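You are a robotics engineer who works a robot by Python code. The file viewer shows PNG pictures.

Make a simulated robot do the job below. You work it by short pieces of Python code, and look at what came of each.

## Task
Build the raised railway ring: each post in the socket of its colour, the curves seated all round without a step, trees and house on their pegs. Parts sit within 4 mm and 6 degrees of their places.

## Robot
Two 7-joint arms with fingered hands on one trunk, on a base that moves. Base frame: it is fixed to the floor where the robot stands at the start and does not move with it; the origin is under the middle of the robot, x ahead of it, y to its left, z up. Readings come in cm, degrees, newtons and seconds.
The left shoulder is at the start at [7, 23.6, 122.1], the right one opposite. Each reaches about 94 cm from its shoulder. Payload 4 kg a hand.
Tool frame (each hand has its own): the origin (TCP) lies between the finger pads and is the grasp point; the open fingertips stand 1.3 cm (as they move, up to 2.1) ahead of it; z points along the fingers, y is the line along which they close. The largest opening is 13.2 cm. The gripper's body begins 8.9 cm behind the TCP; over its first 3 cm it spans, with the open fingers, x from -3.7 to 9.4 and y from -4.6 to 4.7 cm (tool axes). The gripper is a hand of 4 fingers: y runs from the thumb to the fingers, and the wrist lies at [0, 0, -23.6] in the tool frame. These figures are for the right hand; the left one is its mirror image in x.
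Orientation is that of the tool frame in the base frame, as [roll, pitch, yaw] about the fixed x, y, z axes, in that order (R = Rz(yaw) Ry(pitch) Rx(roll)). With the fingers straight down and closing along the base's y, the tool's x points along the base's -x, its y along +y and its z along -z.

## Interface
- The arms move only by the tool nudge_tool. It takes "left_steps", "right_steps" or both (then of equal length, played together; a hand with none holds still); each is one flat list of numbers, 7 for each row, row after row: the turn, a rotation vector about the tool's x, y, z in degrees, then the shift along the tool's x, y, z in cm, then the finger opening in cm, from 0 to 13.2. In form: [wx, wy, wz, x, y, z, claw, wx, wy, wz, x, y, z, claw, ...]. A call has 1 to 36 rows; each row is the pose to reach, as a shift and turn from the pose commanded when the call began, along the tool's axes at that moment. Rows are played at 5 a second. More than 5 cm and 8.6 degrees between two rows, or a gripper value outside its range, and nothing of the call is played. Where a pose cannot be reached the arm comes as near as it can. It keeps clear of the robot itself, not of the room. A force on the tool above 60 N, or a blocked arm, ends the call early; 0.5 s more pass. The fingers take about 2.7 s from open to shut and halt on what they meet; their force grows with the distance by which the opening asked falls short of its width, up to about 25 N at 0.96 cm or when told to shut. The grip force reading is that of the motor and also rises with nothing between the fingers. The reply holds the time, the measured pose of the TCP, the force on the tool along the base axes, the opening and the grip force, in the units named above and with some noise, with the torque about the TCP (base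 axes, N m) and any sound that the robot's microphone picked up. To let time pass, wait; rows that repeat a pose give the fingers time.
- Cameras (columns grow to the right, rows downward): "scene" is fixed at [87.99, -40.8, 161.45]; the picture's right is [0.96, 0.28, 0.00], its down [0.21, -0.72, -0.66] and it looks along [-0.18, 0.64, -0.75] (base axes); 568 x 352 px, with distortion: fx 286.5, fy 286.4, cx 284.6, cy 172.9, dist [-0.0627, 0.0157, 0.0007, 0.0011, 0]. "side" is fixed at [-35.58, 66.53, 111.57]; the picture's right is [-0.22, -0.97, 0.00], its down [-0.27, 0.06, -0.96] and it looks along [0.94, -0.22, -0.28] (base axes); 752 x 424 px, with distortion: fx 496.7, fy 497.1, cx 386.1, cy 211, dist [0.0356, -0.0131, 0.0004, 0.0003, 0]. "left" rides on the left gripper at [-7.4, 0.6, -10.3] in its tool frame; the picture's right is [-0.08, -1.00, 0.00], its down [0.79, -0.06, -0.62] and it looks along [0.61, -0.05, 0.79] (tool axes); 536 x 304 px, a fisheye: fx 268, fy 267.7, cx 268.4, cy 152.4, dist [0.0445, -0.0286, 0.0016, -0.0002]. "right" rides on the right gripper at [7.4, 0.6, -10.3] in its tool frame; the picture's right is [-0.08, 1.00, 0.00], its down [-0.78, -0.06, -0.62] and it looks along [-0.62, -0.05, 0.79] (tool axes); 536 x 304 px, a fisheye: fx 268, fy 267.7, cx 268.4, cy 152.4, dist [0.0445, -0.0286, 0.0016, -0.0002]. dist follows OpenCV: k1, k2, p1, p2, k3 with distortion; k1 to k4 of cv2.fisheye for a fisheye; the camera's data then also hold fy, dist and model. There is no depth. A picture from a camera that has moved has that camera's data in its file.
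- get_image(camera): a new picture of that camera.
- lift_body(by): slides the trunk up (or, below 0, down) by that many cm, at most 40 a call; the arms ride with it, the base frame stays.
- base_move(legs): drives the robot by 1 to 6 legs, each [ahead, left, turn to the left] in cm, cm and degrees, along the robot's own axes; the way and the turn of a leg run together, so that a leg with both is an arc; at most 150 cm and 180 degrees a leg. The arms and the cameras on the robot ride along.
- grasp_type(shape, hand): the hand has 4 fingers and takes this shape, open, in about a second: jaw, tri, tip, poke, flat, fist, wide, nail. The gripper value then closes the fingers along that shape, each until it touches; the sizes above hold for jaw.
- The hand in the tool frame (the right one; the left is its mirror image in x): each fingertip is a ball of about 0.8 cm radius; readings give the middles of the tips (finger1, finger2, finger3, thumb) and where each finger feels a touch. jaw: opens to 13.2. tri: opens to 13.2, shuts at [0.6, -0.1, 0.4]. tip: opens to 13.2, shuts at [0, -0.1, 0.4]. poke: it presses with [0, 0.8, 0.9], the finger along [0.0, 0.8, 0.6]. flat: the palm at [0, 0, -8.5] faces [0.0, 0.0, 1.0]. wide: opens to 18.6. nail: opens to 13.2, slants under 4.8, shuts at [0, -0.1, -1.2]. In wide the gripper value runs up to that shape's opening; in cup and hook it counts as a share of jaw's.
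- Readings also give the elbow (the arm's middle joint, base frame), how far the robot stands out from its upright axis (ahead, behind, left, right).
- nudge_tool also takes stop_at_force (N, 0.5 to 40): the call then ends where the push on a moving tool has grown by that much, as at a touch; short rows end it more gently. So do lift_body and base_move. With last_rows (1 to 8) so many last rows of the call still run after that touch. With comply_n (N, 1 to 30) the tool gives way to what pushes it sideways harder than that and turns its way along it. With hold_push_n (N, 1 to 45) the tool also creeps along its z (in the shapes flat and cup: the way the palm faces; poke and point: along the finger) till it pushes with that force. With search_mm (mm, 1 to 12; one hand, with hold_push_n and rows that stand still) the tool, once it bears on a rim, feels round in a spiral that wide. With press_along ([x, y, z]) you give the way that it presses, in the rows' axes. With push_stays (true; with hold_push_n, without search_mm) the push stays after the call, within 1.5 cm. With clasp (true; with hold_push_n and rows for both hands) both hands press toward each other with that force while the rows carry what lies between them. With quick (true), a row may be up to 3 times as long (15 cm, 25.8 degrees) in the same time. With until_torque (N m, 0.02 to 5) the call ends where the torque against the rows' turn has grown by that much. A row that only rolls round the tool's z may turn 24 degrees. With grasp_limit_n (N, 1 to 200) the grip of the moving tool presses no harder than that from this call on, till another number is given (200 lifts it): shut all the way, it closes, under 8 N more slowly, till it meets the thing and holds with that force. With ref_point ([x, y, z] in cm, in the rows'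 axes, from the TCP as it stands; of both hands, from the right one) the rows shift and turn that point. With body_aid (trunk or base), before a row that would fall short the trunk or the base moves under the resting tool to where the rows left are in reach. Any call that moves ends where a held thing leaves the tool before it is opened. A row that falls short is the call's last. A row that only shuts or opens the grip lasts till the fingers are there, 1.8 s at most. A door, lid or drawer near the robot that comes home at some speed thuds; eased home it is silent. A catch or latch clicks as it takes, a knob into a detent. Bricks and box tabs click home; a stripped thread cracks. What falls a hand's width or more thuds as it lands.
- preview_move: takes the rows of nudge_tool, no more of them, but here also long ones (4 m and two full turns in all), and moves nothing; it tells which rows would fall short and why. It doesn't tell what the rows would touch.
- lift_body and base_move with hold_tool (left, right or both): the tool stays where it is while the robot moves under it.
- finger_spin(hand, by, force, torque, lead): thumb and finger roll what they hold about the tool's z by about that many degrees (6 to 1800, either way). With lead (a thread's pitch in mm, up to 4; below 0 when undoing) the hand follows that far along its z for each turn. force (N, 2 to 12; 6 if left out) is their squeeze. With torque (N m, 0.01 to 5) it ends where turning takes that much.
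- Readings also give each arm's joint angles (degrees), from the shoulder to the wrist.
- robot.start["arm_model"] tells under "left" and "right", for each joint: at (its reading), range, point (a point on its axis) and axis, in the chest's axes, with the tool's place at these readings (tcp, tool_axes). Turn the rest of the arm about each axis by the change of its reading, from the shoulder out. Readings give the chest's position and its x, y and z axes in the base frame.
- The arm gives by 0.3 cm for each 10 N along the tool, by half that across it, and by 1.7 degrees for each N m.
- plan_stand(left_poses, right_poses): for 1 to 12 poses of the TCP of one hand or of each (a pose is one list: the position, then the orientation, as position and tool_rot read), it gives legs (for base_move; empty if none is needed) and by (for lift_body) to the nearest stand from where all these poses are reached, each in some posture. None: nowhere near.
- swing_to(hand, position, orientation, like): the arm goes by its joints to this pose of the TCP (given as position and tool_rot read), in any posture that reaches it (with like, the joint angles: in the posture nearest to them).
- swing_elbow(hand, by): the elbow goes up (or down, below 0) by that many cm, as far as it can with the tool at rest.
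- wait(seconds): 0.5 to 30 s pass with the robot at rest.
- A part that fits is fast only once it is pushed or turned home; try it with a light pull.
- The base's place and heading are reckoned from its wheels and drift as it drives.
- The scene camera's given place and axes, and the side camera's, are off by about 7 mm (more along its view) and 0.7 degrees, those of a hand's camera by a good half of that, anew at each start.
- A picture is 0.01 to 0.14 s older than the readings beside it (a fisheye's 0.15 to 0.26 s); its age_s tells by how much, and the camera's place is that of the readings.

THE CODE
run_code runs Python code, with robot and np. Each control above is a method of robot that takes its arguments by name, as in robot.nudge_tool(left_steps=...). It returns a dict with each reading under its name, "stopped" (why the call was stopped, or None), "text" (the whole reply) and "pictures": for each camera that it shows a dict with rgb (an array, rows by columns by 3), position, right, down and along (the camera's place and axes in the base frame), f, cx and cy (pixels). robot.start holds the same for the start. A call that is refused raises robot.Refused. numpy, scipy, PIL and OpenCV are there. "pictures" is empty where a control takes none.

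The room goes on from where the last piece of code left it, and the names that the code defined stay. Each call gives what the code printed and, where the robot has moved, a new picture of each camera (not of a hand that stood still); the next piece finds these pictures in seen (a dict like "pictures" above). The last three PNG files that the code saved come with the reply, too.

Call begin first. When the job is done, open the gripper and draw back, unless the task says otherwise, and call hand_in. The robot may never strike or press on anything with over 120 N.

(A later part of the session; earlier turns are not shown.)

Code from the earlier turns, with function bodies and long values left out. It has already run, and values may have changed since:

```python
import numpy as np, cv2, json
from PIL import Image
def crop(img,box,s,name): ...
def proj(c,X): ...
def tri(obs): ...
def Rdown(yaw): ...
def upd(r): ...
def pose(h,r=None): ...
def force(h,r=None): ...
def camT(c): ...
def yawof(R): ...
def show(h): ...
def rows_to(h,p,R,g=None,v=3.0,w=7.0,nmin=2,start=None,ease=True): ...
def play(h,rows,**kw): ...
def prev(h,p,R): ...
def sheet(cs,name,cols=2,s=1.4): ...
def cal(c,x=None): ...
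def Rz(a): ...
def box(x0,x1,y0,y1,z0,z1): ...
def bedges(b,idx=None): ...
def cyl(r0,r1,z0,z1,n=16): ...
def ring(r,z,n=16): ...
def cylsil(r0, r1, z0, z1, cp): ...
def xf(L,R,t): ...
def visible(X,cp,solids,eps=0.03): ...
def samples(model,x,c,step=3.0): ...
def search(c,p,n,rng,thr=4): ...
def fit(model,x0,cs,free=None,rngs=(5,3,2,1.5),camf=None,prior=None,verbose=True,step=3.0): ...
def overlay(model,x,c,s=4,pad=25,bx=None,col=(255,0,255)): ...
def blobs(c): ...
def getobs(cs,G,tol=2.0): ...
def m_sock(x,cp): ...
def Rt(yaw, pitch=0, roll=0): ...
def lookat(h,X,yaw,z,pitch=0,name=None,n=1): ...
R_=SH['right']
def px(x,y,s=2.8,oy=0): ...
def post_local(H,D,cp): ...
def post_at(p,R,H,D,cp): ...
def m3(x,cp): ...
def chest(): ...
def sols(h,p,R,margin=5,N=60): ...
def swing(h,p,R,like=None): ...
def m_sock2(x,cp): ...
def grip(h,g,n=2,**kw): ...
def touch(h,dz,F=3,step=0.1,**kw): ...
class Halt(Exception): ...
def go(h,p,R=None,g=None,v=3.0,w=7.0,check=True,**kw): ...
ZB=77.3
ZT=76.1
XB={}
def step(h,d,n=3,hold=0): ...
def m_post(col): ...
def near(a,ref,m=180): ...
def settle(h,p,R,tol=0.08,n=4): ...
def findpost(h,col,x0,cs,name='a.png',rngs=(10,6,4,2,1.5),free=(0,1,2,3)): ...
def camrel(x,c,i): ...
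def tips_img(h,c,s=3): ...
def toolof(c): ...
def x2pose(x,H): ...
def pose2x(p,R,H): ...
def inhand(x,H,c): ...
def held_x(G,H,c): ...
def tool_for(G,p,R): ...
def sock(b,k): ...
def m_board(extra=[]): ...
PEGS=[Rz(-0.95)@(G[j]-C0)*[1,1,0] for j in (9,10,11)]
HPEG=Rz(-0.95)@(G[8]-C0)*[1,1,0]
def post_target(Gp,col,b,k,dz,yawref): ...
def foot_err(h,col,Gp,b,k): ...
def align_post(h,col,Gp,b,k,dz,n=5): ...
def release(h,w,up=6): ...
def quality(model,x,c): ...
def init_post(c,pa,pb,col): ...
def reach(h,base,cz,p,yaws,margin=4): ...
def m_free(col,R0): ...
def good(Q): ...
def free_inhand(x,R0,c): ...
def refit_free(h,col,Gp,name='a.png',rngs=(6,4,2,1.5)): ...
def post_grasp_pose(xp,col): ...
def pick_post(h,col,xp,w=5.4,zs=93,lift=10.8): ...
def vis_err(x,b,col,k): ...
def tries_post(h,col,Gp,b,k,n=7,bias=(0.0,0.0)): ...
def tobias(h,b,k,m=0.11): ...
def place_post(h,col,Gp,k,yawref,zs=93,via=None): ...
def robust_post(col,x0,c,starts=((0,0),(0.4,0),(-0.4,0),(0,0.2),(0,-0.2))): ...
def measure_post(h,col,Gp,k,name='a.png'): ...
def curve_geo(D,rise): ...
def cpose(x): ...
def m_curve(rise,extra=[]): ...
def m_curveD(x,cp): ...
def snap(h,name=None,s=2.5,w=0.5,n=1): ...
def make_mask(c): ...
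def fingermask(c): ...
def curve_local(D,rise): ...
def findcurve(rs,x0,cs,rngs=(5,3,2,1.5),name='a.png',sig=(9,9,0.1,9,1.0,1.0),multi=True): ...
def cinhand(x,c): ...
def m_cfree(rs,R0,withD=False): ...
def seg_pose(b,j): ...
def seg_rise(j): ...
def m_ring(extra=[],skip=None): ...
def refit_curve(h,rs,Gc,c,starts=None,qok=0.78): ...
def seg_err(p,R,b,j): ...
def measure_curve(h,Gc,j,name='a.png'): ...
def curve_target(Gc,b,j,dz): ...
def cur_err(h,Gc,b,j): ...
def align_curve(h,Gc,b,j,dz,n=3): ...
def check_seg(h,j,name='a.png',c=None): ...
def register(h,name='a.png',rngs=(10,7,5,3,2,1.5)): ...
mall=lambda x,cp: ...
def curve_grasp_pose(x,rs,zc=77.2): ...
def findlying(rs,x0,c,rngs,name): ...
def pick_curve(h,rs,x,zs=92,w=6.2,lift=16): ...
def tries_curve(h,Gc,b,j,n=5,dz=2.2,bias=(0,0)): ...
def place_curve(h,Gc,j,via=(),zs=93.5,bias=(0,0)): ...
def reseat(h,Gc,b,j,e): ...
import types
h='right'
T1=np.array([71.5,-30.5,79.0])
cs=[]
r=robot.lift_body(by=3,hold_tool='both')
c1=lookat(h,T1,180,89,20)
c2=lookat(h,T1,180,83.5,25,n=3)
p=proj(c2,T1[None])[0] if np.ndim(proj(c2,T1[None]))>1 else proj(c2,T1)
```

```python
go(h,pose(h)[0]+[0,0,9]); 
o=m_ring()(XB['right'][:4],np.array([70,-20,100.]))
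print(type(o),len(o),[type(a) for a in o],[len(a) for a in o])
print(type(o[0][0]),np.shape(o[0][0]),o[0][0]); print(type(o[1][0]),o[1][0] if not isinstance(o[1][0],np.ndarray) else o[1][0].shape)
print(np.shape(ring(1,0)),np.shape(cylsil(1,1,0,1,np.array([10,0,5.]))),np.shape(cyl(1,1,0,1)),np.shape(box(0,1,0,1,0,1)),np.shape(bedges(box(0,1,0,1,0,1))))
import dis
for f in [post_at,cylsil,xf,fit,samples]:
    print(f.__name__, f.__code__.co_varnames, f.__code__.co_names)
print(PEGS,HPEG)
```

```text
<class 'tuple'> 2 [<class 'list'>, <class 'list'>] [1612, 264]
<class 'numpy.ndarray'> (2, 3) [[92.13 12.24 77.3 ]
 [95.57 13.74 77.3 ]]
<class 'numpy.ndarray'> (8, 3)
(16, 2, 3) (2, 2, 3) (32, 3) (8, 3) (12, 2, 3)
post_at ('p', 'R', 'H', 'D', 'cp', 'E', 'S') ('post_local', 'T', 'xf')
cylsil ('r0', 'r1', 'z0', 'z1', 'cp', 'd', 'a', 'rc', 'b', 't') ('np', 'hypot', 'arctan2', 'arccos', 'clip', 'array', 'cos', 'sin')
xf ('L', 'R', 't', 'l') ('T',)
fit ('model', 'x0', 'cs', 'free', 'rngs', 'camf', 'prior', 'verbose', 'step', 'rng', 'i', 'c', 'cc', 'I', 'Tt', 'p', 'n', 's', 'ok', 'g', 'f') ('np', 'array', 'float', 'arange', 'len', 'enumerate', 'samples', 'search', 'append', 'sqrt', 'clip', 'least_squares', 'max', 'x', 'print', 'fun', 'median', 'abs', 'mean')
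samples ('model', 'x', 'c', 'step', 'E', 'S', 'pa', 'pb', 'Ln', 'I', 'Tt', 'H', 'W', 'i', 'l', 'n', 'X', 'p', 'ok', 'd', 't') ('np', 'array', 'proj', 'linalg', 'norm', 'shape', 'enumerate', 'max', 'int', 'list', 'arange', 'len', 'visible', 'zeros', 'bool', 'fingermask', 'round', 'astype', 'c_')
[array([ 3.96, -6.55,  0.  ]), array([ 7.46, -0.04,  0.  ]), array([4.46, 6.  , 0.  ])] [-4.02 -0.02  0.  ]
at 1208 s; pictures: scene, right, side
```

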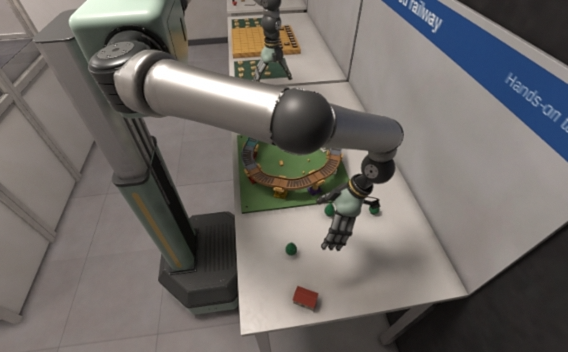

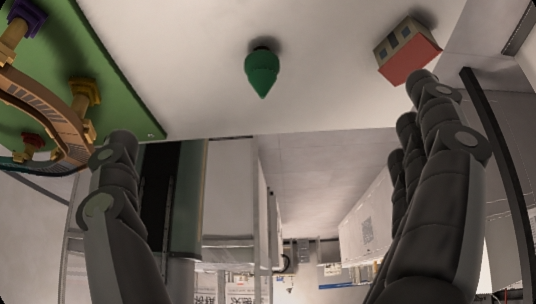

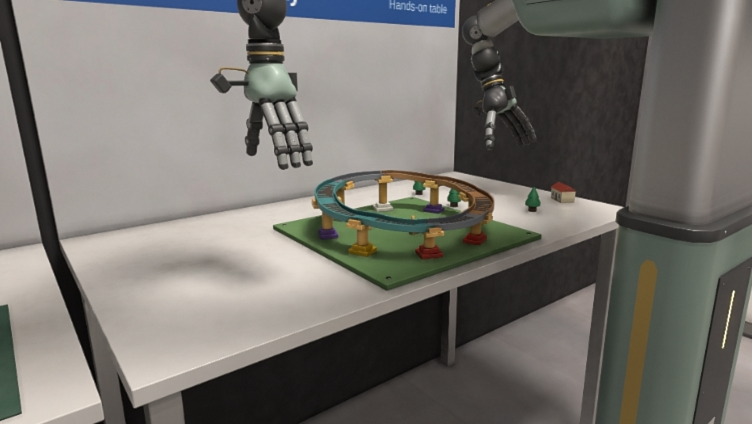

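```python
from scipy.spatial.transform import Rotation as Rot
TD=np.array([1.0,1.6,1.8,2.8,1.1,4.4,1.35,7.0,0.2])
def tree_local(D,cp):
    rt,z1,rb,z2,r3,z3,r4,z4,r5=D; n=24
    E=list(ring(rt,0,n))+list(cylsil(rt,rt,0,z1,cp))+list(ring(rb,z1,n))+list(cylsil(rb,rb,z1,z2,cp))
    # only the far half of the band's upper rim (it is a silhouette there), and of the upper cone's rim
    a=np.arctan2(cp[1],cp[0])
    for e in ring(rb,z2,n):
        m=e.mean(0); nrm=np.r_[m[:2]/np.hypot(*m[:2]),(rb-r3)/(z3-z2)]
        if nrm@(cp-m)<0: E.append(e)
    E+=list(cylsil(rb,r3,z2,z3,cp))+list(ring(r4,z3,n))+list(cylsil(r4,r5,z3,z4,cp))
    for e in ring(r5,z4,8):
        m=e.mean(0)
        if m[:2]@cp[:2]<0: E.append(e)
    k=0.985
    S=[cyl(rt*k,rt*k,0,z1),cyl(rb*k,rb*k,z1,z2),cyl(rb*k,r3*k,z2,z3),cyl(r4*k,r5*k,z3,z4)]
    return E,S
def tpose(x): return np.array(x[:3],float),Rot.from_rotvec(np.radians([x[3],x[4],0])).as_matrix()
def tree_at(p,R,D,cp):
    E,S=tree_local(D,R.T@(cp-p)); return xf(E,R,p),xf(S,R,p)
def m_treeD(x,cp): return tree_at(*tpose(x),x[5:],cp)
def m_tree(x,cp): return tree_at(*tpose(x),TD,cp)
cT=[R_[79],R_[80],R_[81]] if 0 else [cs[0],c1,c2]
tip=tri([(cs[0],np.array([646,445])/2.5),(c2,np.array([662,1220-760])/2.5)]); print(tip)
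tip=tip[0] if isinstance(tip,tuple) else tip
x0=np.r_[tip[0],tip[1],ZT,0,0,TD]; x0[12]=tip[2]-ZT
x=fit(m_treeD,x0,cT,free=[0,1]+list(range(5,14)),rngs=(5,3,2,1.5,1.2),step=1.5)
x=x[0] if isinstance(x,tuple) else x
print(x.round(2))
ims=[overlay(m_treeD,x,c,s=7,pad=12) for c in cT]
print([type(i) for i in ims],[np.shape(i) for i in ims])
```

```text
(array([ 72.28, -30.34,  82.31]), [0.25, 0.25])
n 300 med 0.43 inl 0.71
[ 72.16 -30.41  76.1    0.     0.     1.01   1.59   1.8    2.62   1.18   4.13   1.29   6.22   0.19]
[<class 'numpy.ndarray'>, <class 'numpy.ndarray'>, <class 'numpy.ndarray'>] [(483, 399, 3), (525, 378, 3), (679, 462, 3)]
at 1208 s; pictures: none, as the robot has not moved
```

```python
def hcat(ims,name):
    H=max(i.shape[0] for i in ims)
    Image.fromarray(np.hstack([np.pad(i,((0,H-i.shape[0]),(0,4),(0,0))) for i in ims])).save(name)
hcat(ims,'a.png')
x=fit(m_treeD,x,cT,free=[0,1,2]+list(range(5,14)),rngs=(2,1.5,1.2),step=1.5); print(x.round(2))
hcat([overlay(m_treeD,x,c,s=7,pad=12) for c in cT],'b.png')
```

```text
n 300 med 0.43 inl 0.71
[ 72.16 -30.41  76.1    0.     0.     1.01   1.59   1.8    2.62   1.18   4.13   1.29   6.22   0.19]
at 1208 s; pictures: a.png, b.png
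```

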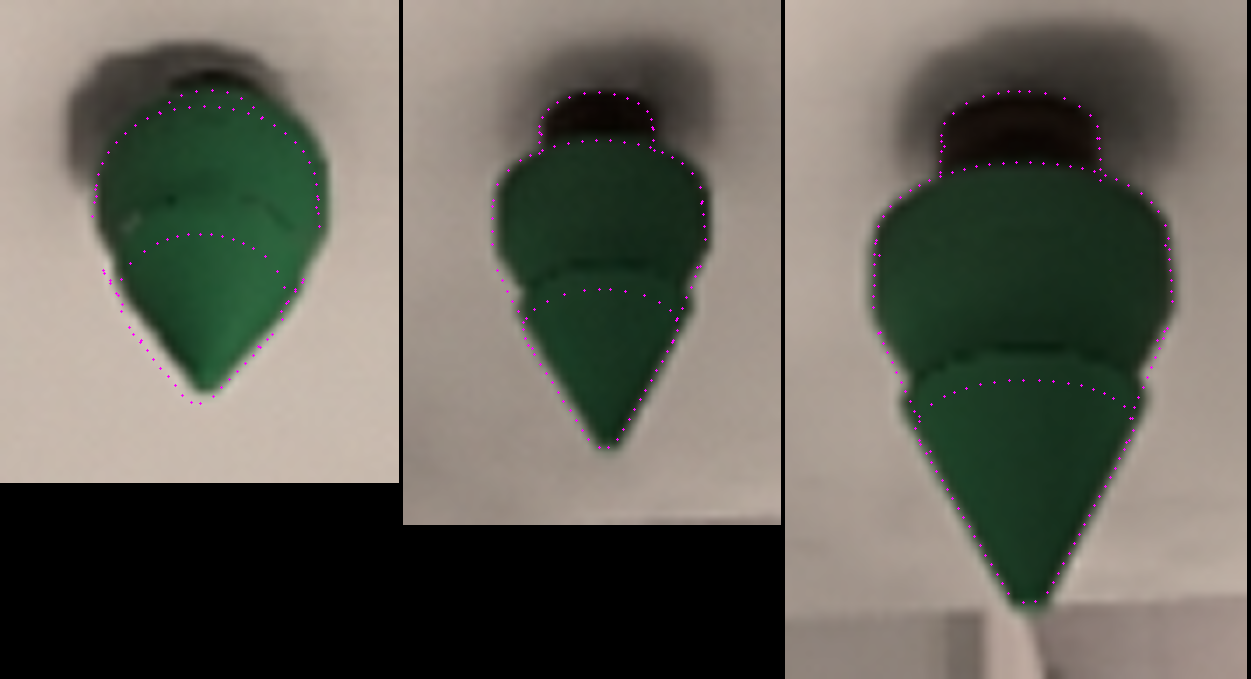

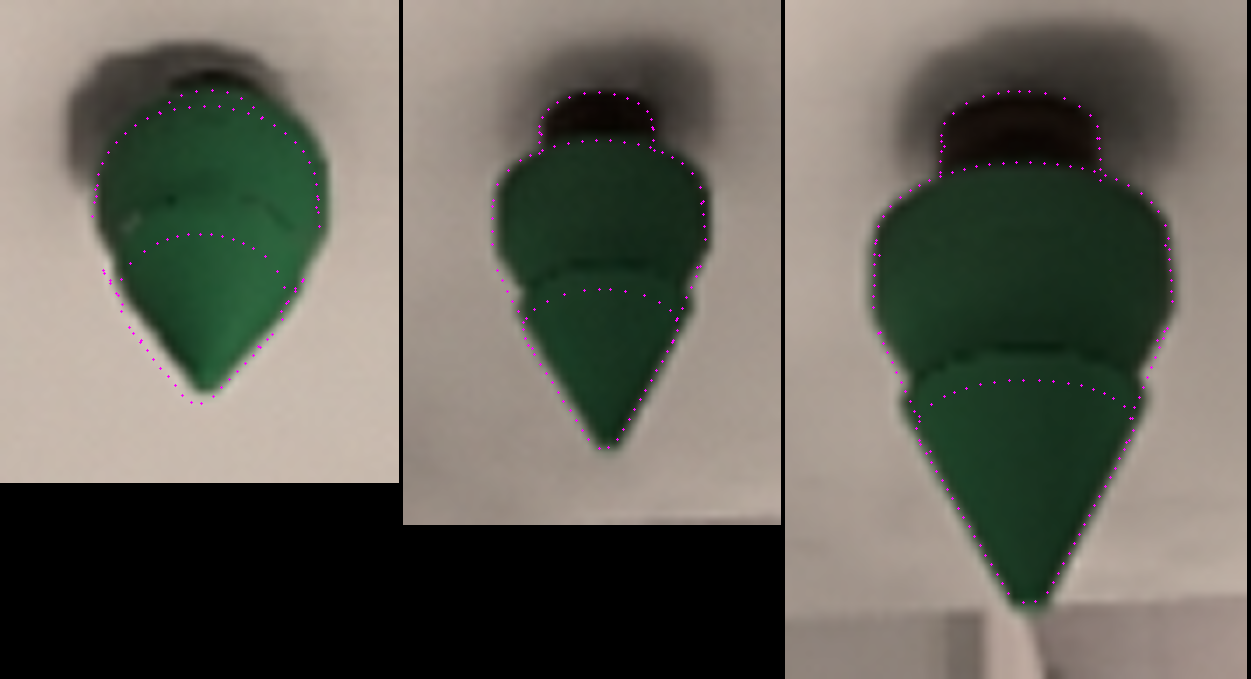

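```python
x0=np.r_[72.2,-30.4,ZT,0,0,1.0,1.55,1.82,2.55,1.25,3.75,1.42,6.25,0.2]
x=fit(m_treeD,x0,[c1,c2],free=[0,1]+list(range(5,14)),rngs=(2.5,2,1.5,1.2),step=1.0); print(x.round(2))
xs=[fit(m_treeD,x,[c],free=[0,1],rngs=(3,2,1.5),step=1.0) for c in cT]; print([a[:2].round(2) for a in xs])
hcat([overlay(m_treeD,a,c,s=7,pad=12) for a,c in zip(xs,cT)],'b.png')
```

```text
n 395 med 0.21 inl 0.86
[ 72.1  -30.41  76.1    0.     0.     1.02   1.55   1.82   2.49   1.14   3.82   1.42   6.2    0.22]
n 142 med 0.18 inl 0.88
n 161 med 0.23 inl 0.98
n 235 med 0.12 inl 0.97
[array([ 71.88, -30.6 ]), array([ 72.22, -30.5 ]), array([ 72.09, -30.4 ])]
at 1208 s; pictures: b.png
```

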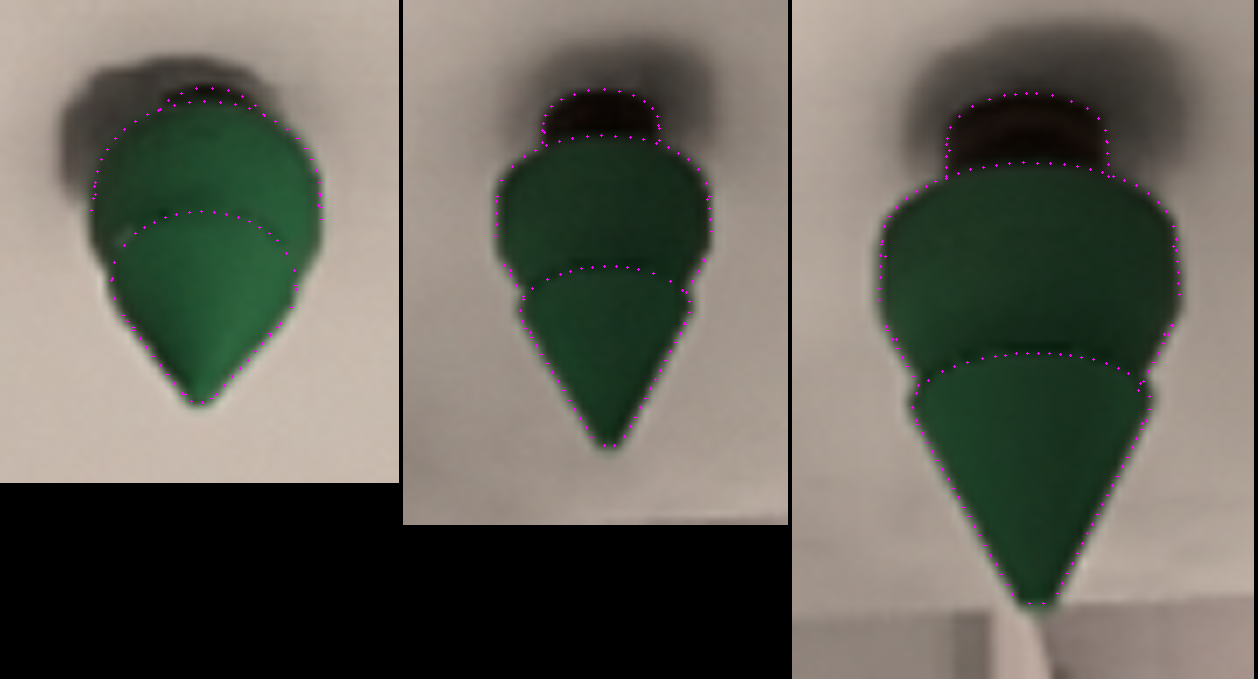

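```python
TD=x[5:].copy(); print(TD)
XT={'a':np.array([72.0,-30.5,ZT,0,0]),'b':np.array([87.3,-17.5,ZT,0,0]),'c':np.array([103.5,-19.5,ZT,0,0])}
def findtree(x0,c,free=(0,1),d=0.5,name=None):
    best=None
    for du,dv in [(0,0),(d,0),(-d,0),(0,d),(0,-d)]:
        s=np.array(x0,float); s[:2]+=[du,dv]
        try: x=fit(m_tree,s,[c],free=list(free),rngs=(8,5,3,2,1.5),step=1.5,verbose=False)
        except Exception as e: continue
        q=quality(m_tree,x,c)
        if best is None or q[1]>best[0][1]: best=(q,x)
        if q[1]>0.92: break
    print('tree',best[0],best[1].round(2))
    if name: Image.fromarray(overlay(m_tree,best[1],c,s=5,pad=60)).save(name)
    return best[1]
ZG=2.03+0.45
go(h,[78,-32,93],Rt(150,10)); go(h,[72,-30.5,90],90,g=7); show(h)
c=snap(h); XT['a']=findtree(XT['a'],c,name='a.png')
p=np.r_[XT['a'][:2],ZT+ZG]
go(h,p+[0,0,5.5],90,g=6.2); c=snap(h); XT['a']=findtree(XT['a'],c)
p=np.r_[XT['a'][:2],ZT+ZG]
go(h,p,90,g=6.2,v=1.2); settle(h,p,Rdown(90)); c=snap(h); XT['a']=findtree(XT['a'],c,name='b.png'); show(h)
print(robot.start.keys() if 0 else '', toolof(c))
```

```text
[1.02 1.55 1.82 2.49 1.14 3.82 1.42 6.2  0.22]
right p [ 72.21 -30.5   90.1 ] yaw 90.0 z [-0.3  0.1] w 7.01 gf 0.0 F [0.2 0.5 0.5] q [  91.   68. -118.  121.  -65.  -14.  -38.]
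tree (44, 0.8) [ 71.83 -30.45  76.1    0.     0.  ]
tree (70, 0.83) [ 71.86 -30.6   76.1    0.     0.  ]
tree (119, 0.82) [ 71.8  -30.56  76.1    0.     0.  ]
right p [ 71.92 -30.59  78.57] yaw 90.3 z [ 0.1 -0.1] w 6.23 gf 0.2 F [-0.  -0.5  0.5] q [  76.   60. -123.  107.  -47.  -19.  -47.]
 (array([ 71.82, -30.57,  78.47]), array([[ 0., -1.,  0.],
       [-1., -0., -0.],
       [ 0., -0., -1.]]))
at 1218 s; pictures: scene, right, side, a.png, b.png
```

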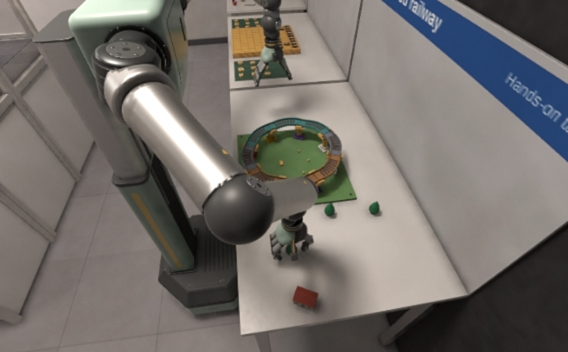

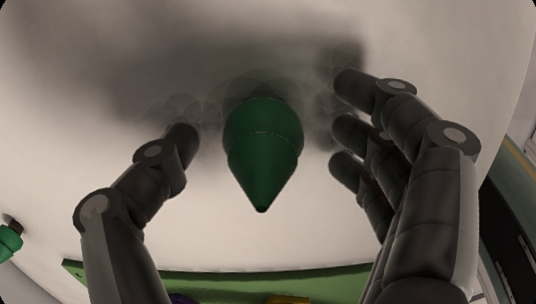

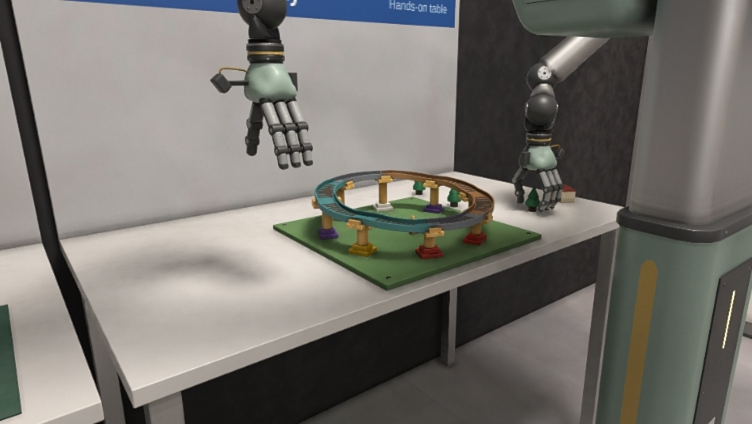

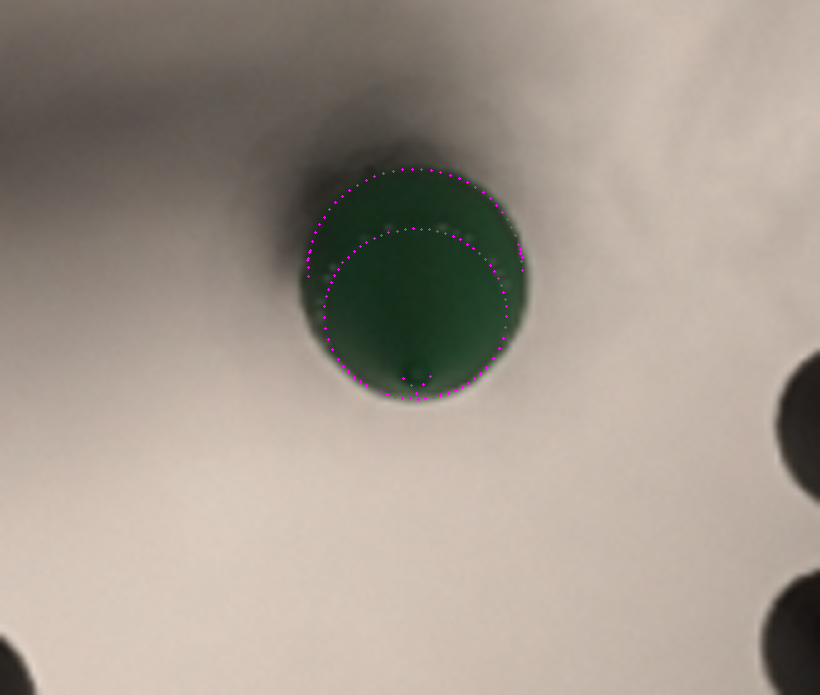

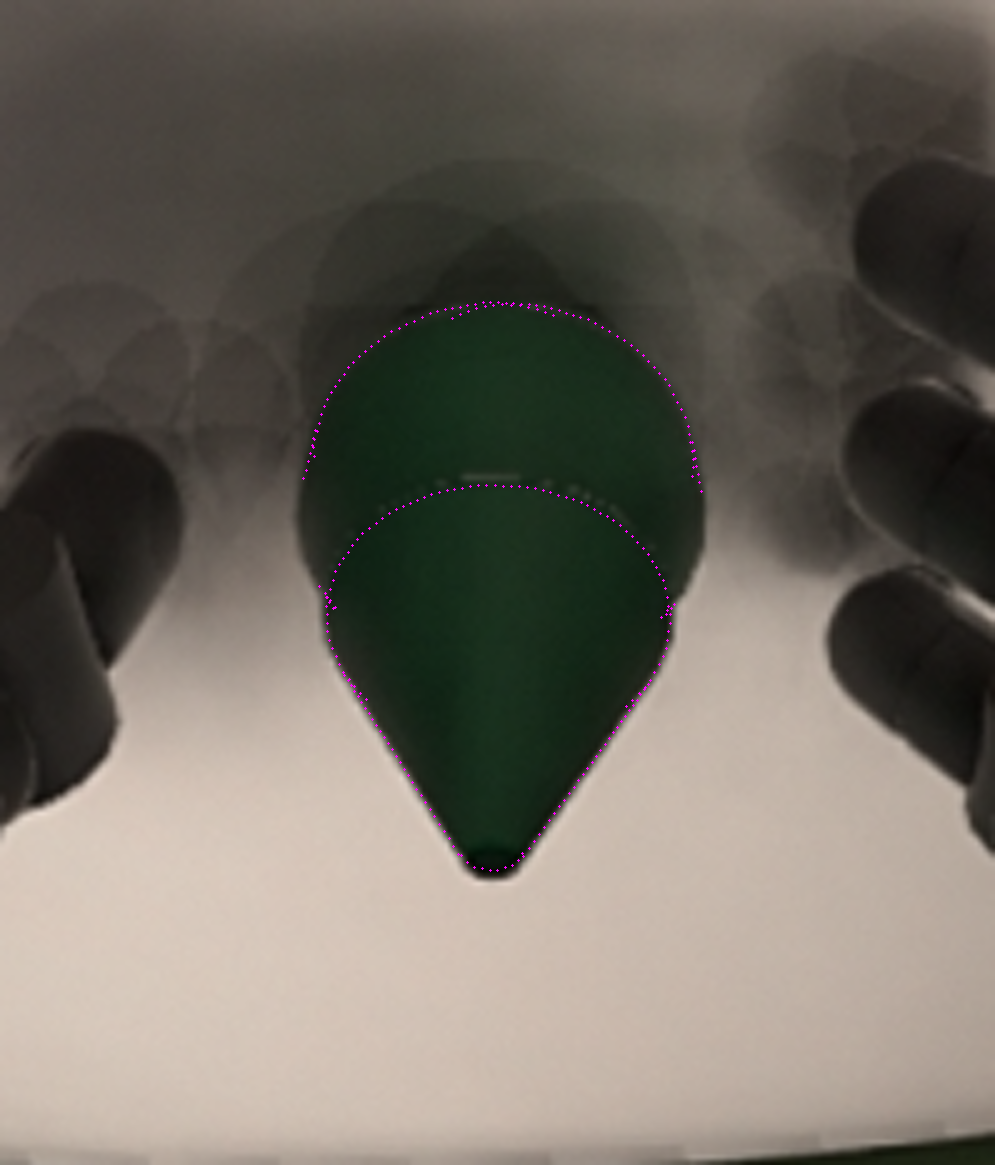

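```python
def tree_local(D,cp):
    rt,z1,rb,z2,r3,z3,r4,z4,r5=D; n=24
    E=list(ring(rt,0,n))+list(cylsil(rt,rt,0,z1,cp))+list(ring(rb,z1,n))+list(cylsil(rb,rb,z1,z2,cp))
    # fixed number of edges: the rims' far halves are outlines, the near halves are shrunk into the solid
    for e in ring(rb,z2,n):
        m=e.mean(0)
        if m[:2]@(cp-m)[:2]<0: E.append(e)
        else: E.append(e*[0.3,0.3,1])
    E+=list(cylsil(rb,r3,z2,z3,cp))+list(ring(r4,z3,n))+list(cylsil(r4,r5,z3,z4,cp))
    for e in ring(r5,z4,8):
        m=e.mean(0)
        E.append(e if m[:2]@cp[:2]<0 else e*[0.3,0.3,0.8])
    k=0.985
    S=[cyl(rt*k,rt*k,0,z1),cyl(rb*k,rb*k,z1,z2),cyl(rb*k,r3*k,z2,z3),cyl(r4*k,r5*k,z3,z4)]
    return E,S
def tree_local(D,cp,_f=tree_local):
    # decide near/far from a direction that does not change within a fit
    return _f(D,cp)
c3=c
def mD2(x,cp):
    i=int(np.argmin([np.linalg.norm(cp-k['position']) for k in (c2,c3)]))
    return tree_at(np.r_[x[2*i:2*i+2],ZT],np.eye(3),x[4:],cp)
x=fit(mD2,np.r_[72.09,-30.4,XT['a'][:2],TD],[c2,c3],rngs=(2.5,2,1.5,1.2),step=1.5); print(x.round(2))
hcat([overlay(mD2,x,k,s=5,pad=12) for k in (c2,c3)],'a.png')
```

```text
n 404 med 0.18 inl 0.97
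[ 72.07 -30.4   71.8  -30.55   1.03   1.57   1.84   2.51   1.1    3.8    1.44   6.31   0.17]
at 1218 s; pictures: a.png
```

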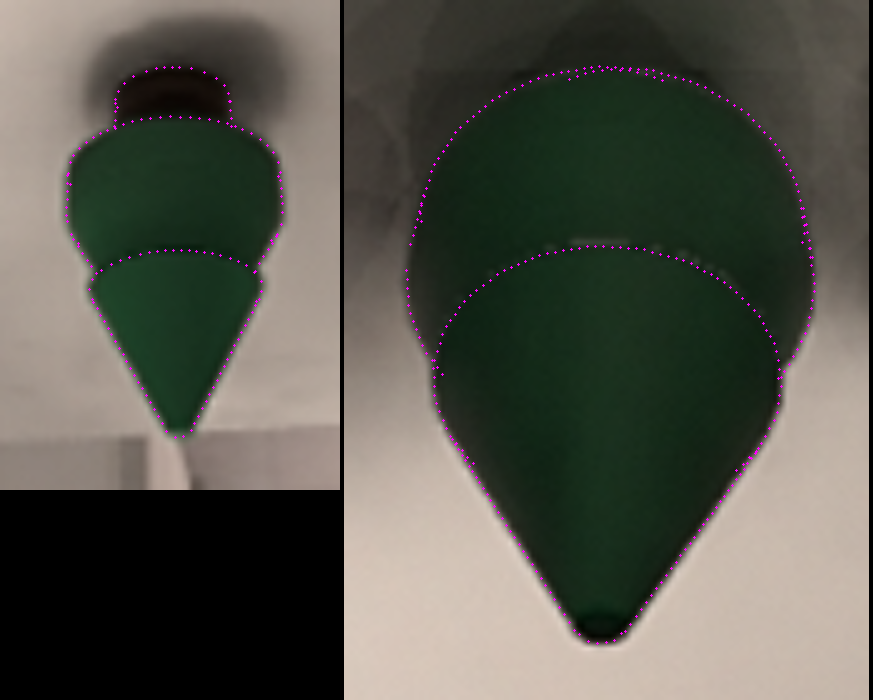

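```python
TD=x[4:].copy()
def tree_in(x,c):
    p,R=toolof(c); pt,Rt0=tpose(x); return R.T@(pt-p),R.T@Rt0[:,2]
def tree_x(G,p,R):
    b=p+R@G[0]; a=R@G[1]; return np.r_[b,-np.degrees(np.arcsin(a[1])),np.degrees(np.arcsin(a[0]))]
def refit_tree(G,c,name=None):
    x0=tree_x(G,*toolof(c))
    x=fit(m_tree,x0,[c],rngs=(6,4,2.5,1.5,1.2),step=1.5,verbose=False)
    G2=tree_in(x,c); print('in hand',quality(m_tree,x,c),G2[0].round(2),np.degrees(G2[1][:2]).round(1))
    if name: Image.fromarray(overlay(m_tree,x,c,s=5,pad=40)).save(name)
    return G2,x
G=tree_in(np.r_[x[2:4],ZT,0,0],c3); print(G)
grip(h,4.4); r=grip(h,0,3,grasp_limit_n=10); show(h); print(r['right_fingertips'],r.get('right_touch'))
c=snap(h); G,xx=refit_tree(G,c,'a.png')
step(h,[0,0,2.5],4); c=snap(h); G,xx=refit_tree(G,c,'b.png'); show(h)
```

```text
(array([-0.02,  0.02,  2.37]), array([ 0., -0., -1.]))
right p [ 71.92 -30.6   78.57] yaw 90.2 z [ 0.1 -0.1] w 2.94 gf 0.1 F [ 0.5 -0.   0.1] q [  76.   60. -123.  107.  -47.  -19.  -47.]
[[2.35, 1.54, 0.52], [0.05, 2.69, 0.49], [-2.26, 1.29, 0.59], [-0.06, -2.77, 0.34]] [None, None, [-1.67, 0.88, 0.62], [-0.02, -2.06, 0.33]]
in hand (76, 0.88) [0.09 0.01 2.19] [ 1.5 -0.2]
in hand (76, 0.92) [0.03 0.02 2.13] [1.  1.3]
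right p [ 71.72 -30.87  80.93] yaw 90.3 z [ 0.1 -0.1] w 2.54 gf 7.1 F [ 1.  -0.1  0.8] q [  78.   62. -122.  110.  -51.  -19.  -46.]
at 1224 s; pictures: scene, right, side, a.png, b.png
```

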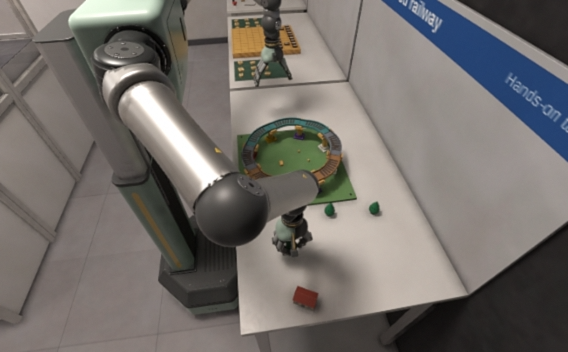

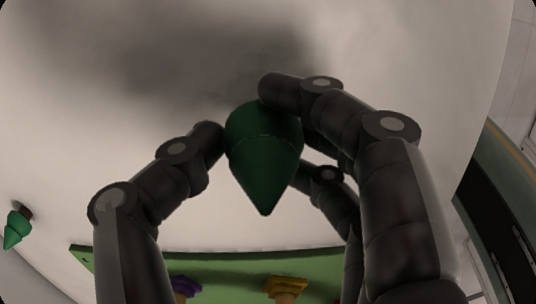

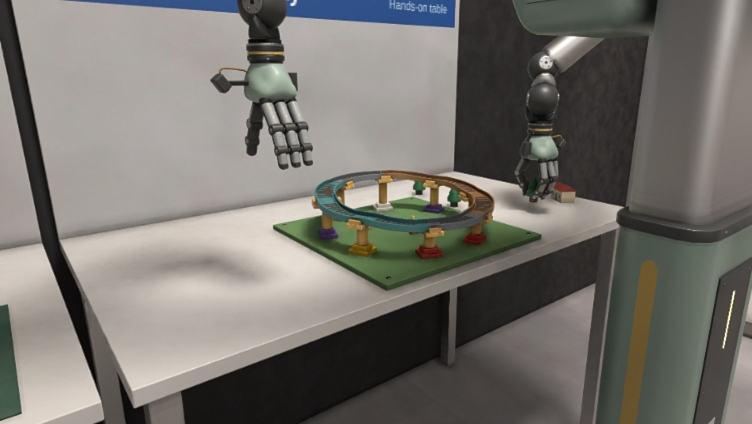

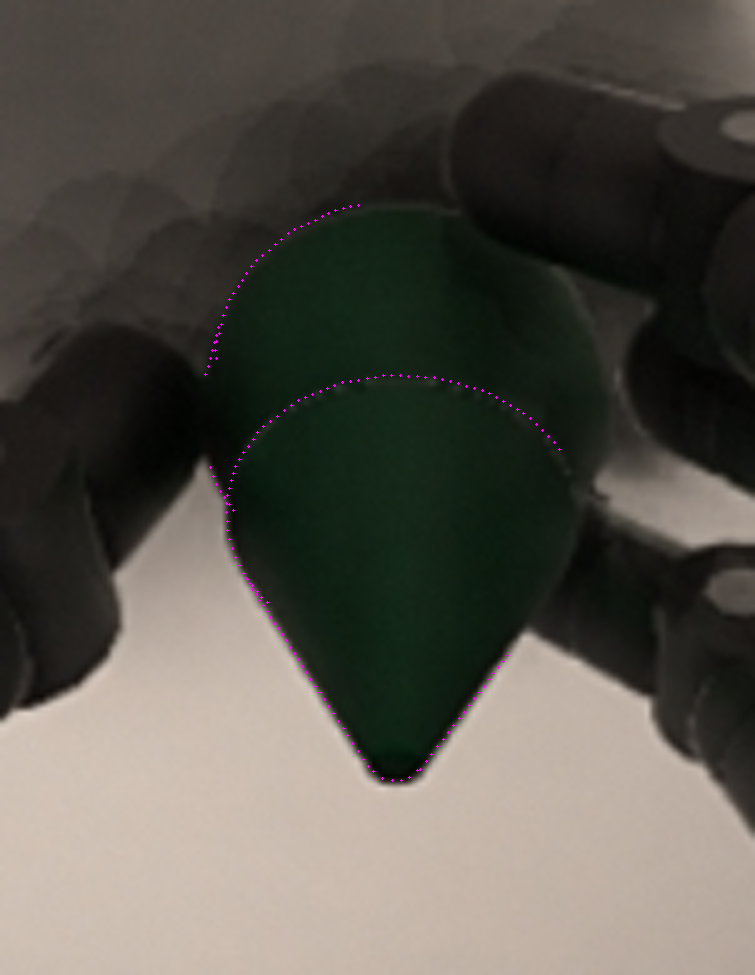

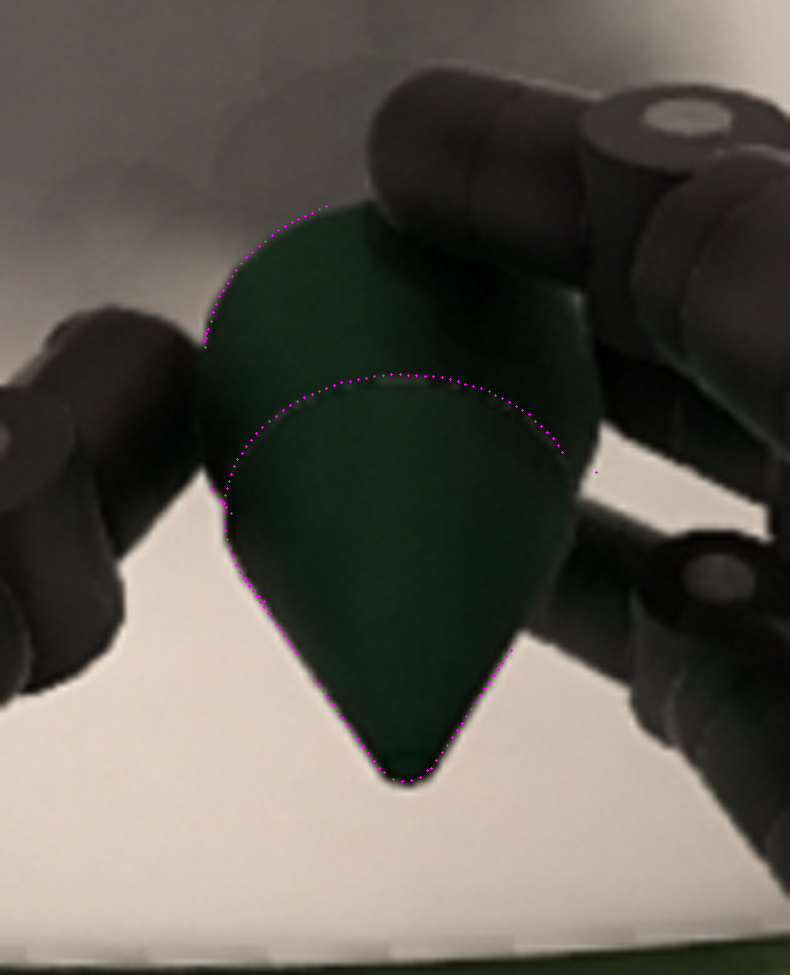

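```python
r=upd(robot.wait(seconds=0.5)) or None
r=robot.wait(seconds=0.5); upd(r); print(r['right_fingertips'],r['right_touch'],r['right_grip_force'])
import io,contextlib
def consts(code):
    out=[]
    for k in code.co_consts:
        if isinstance(k,types.CodeType): out.append((k.co_name,k.co_names,k.co_varnames,k.co_freevars))
    return out
print(consts(fit.__code__)); print(consts(findcurve.__code__)); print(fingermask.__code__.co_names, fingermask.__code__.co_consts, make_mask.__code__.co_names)
s=io.StringIO(); dis.dis(touch,file=s); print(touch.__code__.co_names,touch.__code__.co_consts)
go(h,[72,-30.5,94],90); go(h,[78,-10,94.5],45); go(h,[84,6,94],0); show(h)
```

```text
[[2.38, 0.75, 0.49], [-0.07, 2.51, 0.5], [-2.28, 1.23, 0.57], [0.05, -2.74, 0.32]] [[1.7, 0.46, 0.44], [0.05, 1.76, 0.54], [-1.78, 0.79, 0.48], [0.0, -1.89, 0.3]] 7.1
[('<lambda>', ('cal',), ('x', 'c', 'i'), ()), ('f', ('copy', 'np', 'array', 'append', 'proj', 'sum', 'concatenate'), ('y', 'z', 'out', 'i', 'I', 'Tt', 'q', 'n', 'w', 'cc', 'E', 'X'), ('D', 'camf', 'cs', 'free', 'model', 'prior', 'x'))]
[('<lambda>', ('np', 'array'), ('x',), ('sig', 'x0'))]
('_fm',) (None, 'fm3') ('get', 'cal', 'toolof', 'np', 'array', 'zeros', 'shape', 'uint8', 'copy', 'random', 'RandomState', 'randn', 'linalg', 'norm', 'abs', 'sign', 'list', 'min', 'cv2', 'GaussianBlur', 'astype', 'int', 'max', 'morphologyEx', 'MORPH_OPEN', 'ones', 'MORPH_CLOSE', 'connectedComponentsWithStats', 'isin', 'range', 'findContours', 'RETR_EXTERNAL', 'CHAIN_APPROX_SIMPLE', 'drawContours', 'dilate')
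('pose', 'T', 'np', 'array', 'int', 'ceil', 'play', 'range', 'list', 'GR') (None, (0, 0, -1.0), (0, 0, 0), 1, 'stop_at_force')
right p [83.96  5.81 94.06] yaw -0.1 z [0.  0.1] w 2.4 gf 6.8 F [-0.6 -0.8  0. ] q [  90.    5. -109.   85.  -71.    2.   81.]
at 1232 s; pictures: scene, right, side
```

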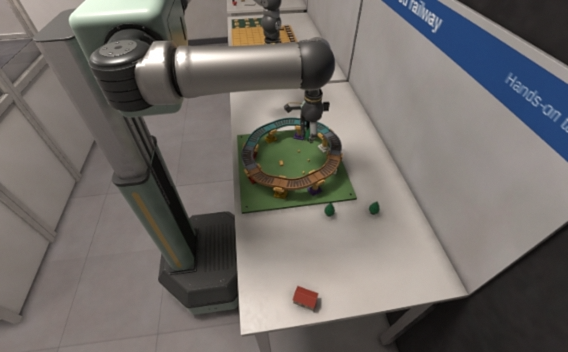

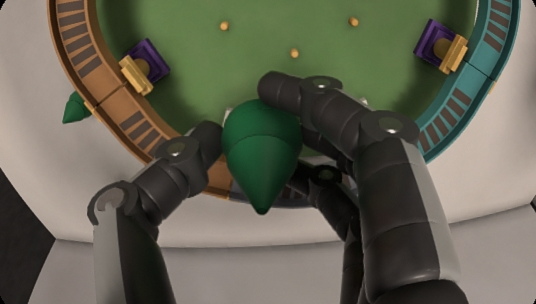

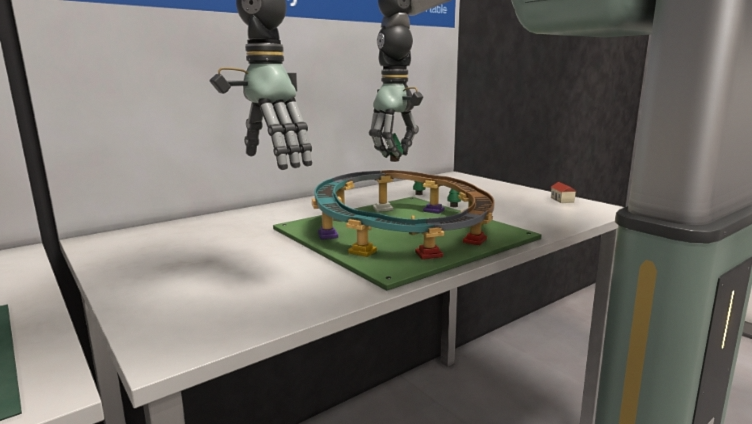

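```python
def refit_tree(G,c,name=None,sz=0.05):
    x0=tree_x(G,*toolof(c)); sig=np.array([9,9,sz,20,20])
    x=fit(m_tree,x0,[c],rngs=(6,4,2.5,1.5,1.2),step=1.5,verbose=False,prior=lambda x:(x-x0)/sig)
    G2=tree_in(x,c); print('in hand',quality(m_tree,x,c),G2[0].round(2),np.degrees(G2[1][:2]).round(1))
    if name: Image.fromarray(overlay(m_tree,x,c,s=5,pad=40)).save(name)
    return G2,x
def m_peg(x,cp):
    p=np.array(x[:3]); r,hh=x[3],x[4]
    E=list(ring(r,hh,12))+list(cylsil(r,r,0,hh,cp-p))+list(ring(r,0,12))
    return xf(E,np.eye(3),p),xf([cyl(r*.97,r*.97,0,hh)],np.eye(3),p)
def pegpos(b,k): return np.r_[b[:3]]+Rz(b[3])@PEGS[k]
def fitboard(c,b0,extra=[],rngs=(5,3,2,1.5)):
    m=m_ring(extra); b=fit(m,np.array(b0[:4]),[c],rngs=rngs,verbose=False); print('board',quality(m,b,c),b.round(2)); return b
G=(np.array([-0.04,-0.05,2.37]),np.array([0,0,-1.]))
ca=snap(h,n=2); G,xx=refit_tree(G,ca,'a.png',0.03)
b=fitboard(ca,XB[h],rngs=(8,5,3,2,1.5))
Image.fromarray(overlay(m_ring(),b,ca,s=3)).save('b.png')
ims=[]
for k in range(3):
    p0=pegpos(b,k); y=fit(m_peg,np.r_[p0,0.4,0.9],[ca],free=[0,1,3],rngs=(3,2,1.5,1.2),step=0.8,verbose=False)
    print(k,(y[:3]-p0).round(2),y[3:].round(2),quality(m_peg,y,ca)); ims.append(overlay(m_peg,y,ca,s=12,pad=8))
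hcat(ims,'c.png')
```

```text
in hand (72, 0.93) [-0.04 -0.1   2.37] [-0.8  1.2]
board (1718, 0.76) [77.45  8.32 77.35  1.14]
0 [0.1  0.13 0.  ] [0.32 0.9 ] (21, 1.0)
1 [0.08 0.11 0.  ] [0.31 0.9 ] (21, 1.0)
2 [0.06 0.01 0.  ] [0.32 0.9 ] (22, 1.0)
at 1233 s; pictures: scene, side, a.png, b.png, c.png
```

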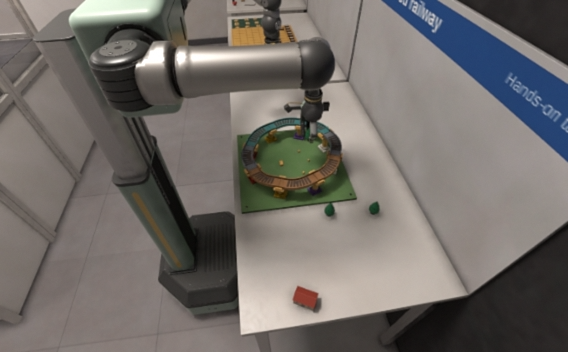

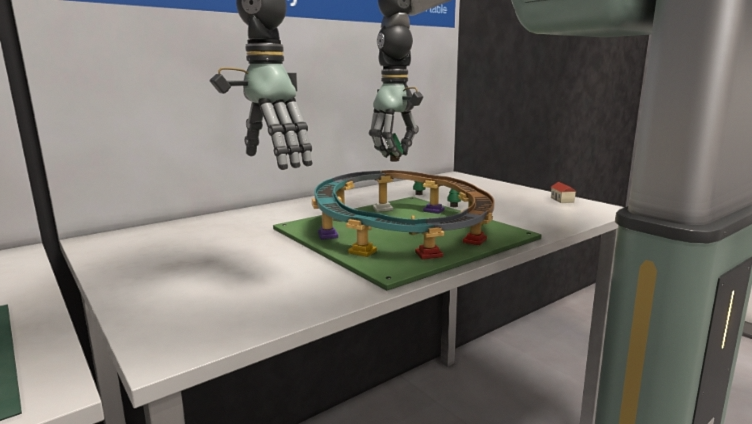

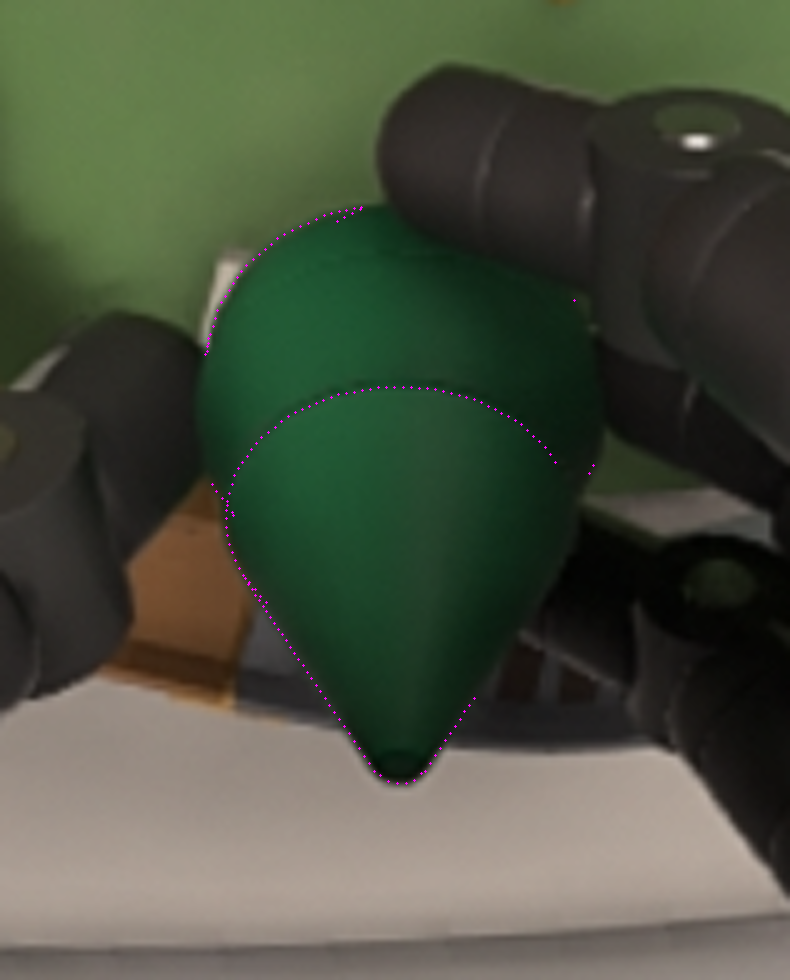

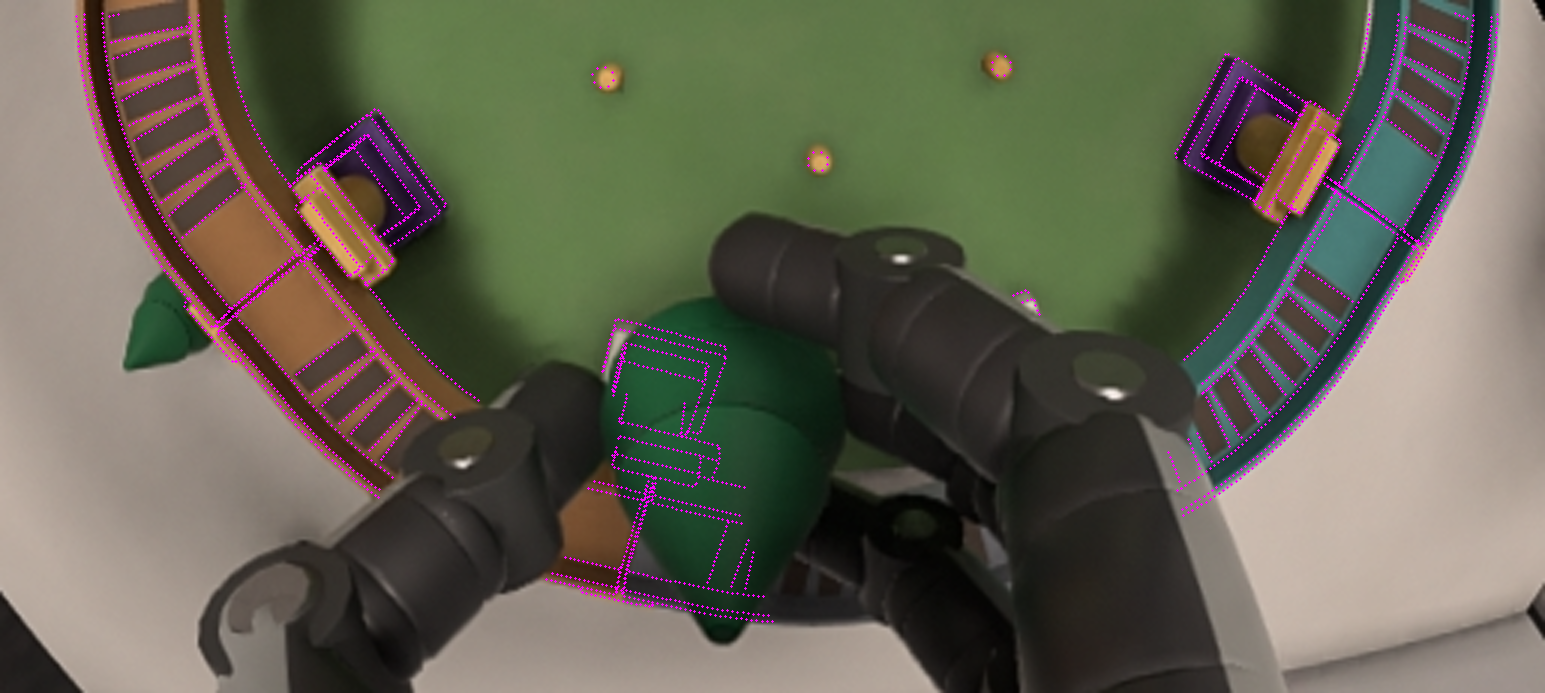

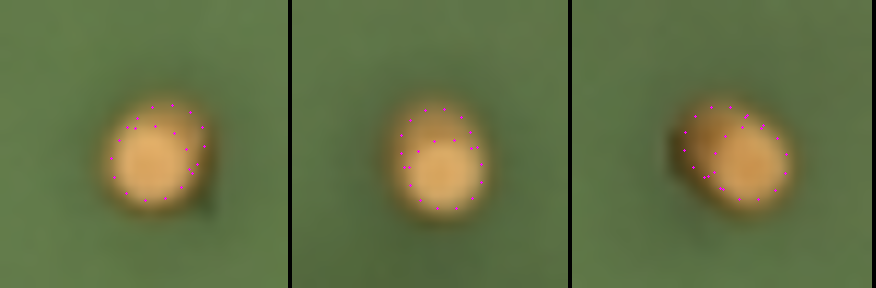

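```python
def m_peg(x,cp):
    p=np.array(x[:3]); r0,r1,hh=x[3:6]
    E=list(ring(r1,hh,12))+list(cylsil(r0,r1,0,hh,cp-p))+list(ring(r0,0,12))
    return xf(E,np.eye(3),p),xf([cyl(r0*.97,r1*.97,0,hh)],np.eye(3),p)
XB[h][:4]=b
P1=pegpos(b,1)+[0.08,0.11,0]
go(h,P1+[0,1.0,2.37+8],0); cb=snap(h,n=2)
go(h,P1+[0,1.3,2.37+5],0,v=1.5); cc_=snap(h,n=2); show(h)
ims=[]
for c in (cb,cc_):
    b=fitboard(c,XB[h],extra=tree_at(*tpose(tree_x(G,*toolof(c))),TD,c['position'])[1])
    for k in range(3):
        p0=pegpos(b,k); y=fit(m_peg,np.r_[p0[:2]+0.08,ZB,0.42,0.3,0.9],[c],free=[0,1,3,4],rngs=(3,2,1.5,1.2),step=0.8,verbose=False)
        print(k,y[:2].round(2),(y[:3]-p0).round(2),y[3:].round(2),quality(m_peg,y,c)); ims.append(overlay(m_peg,y,c,s=9,pad=8))
hcat(ims,'c.png')
```

```text
right p [85.04  9.72 84.69] yaw -0.1 z [0.  0.1] w 2.46 gf 7.2 F [ 0.1 -0.5  0.3] q [  81.   -6. -116.   65.  -63.    2.   75.]
board (1600, 0.72) [77.53  8.4  77.32  1.12]
0 [81.69  2.06] [ 0.07  0.13 -0.02] [0.36 0.33 0.9 ] (22, 0.95)
1 [85.04  8.62] [ 0.05  0.12 -0.02] [0.34 0.3  0.9 ] (21, 1.0)
2 [81.9  14.52] [ 0.03  0.04 -0.02] [0.33 0.33 0.9 ] (21, 1.0)
board (1561, 0.64) [77.67  8.41 77.27  1.36]
0 [81.8   2.12] [0.01 0.16 0.03] [0.31 0.32 0.9 ] (24, 0.96)
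1 [85.15  8.65] [0.02 0.1  0.03] [0.33 0.32 0.9 ] (17, 1.0)
2 [82.06 14.54] [0.07 0.03 0.03] [0.41 0.31 0.9 ] (23, 1.0)
at 1236 s; pictures: scene, right, side, c.png
```

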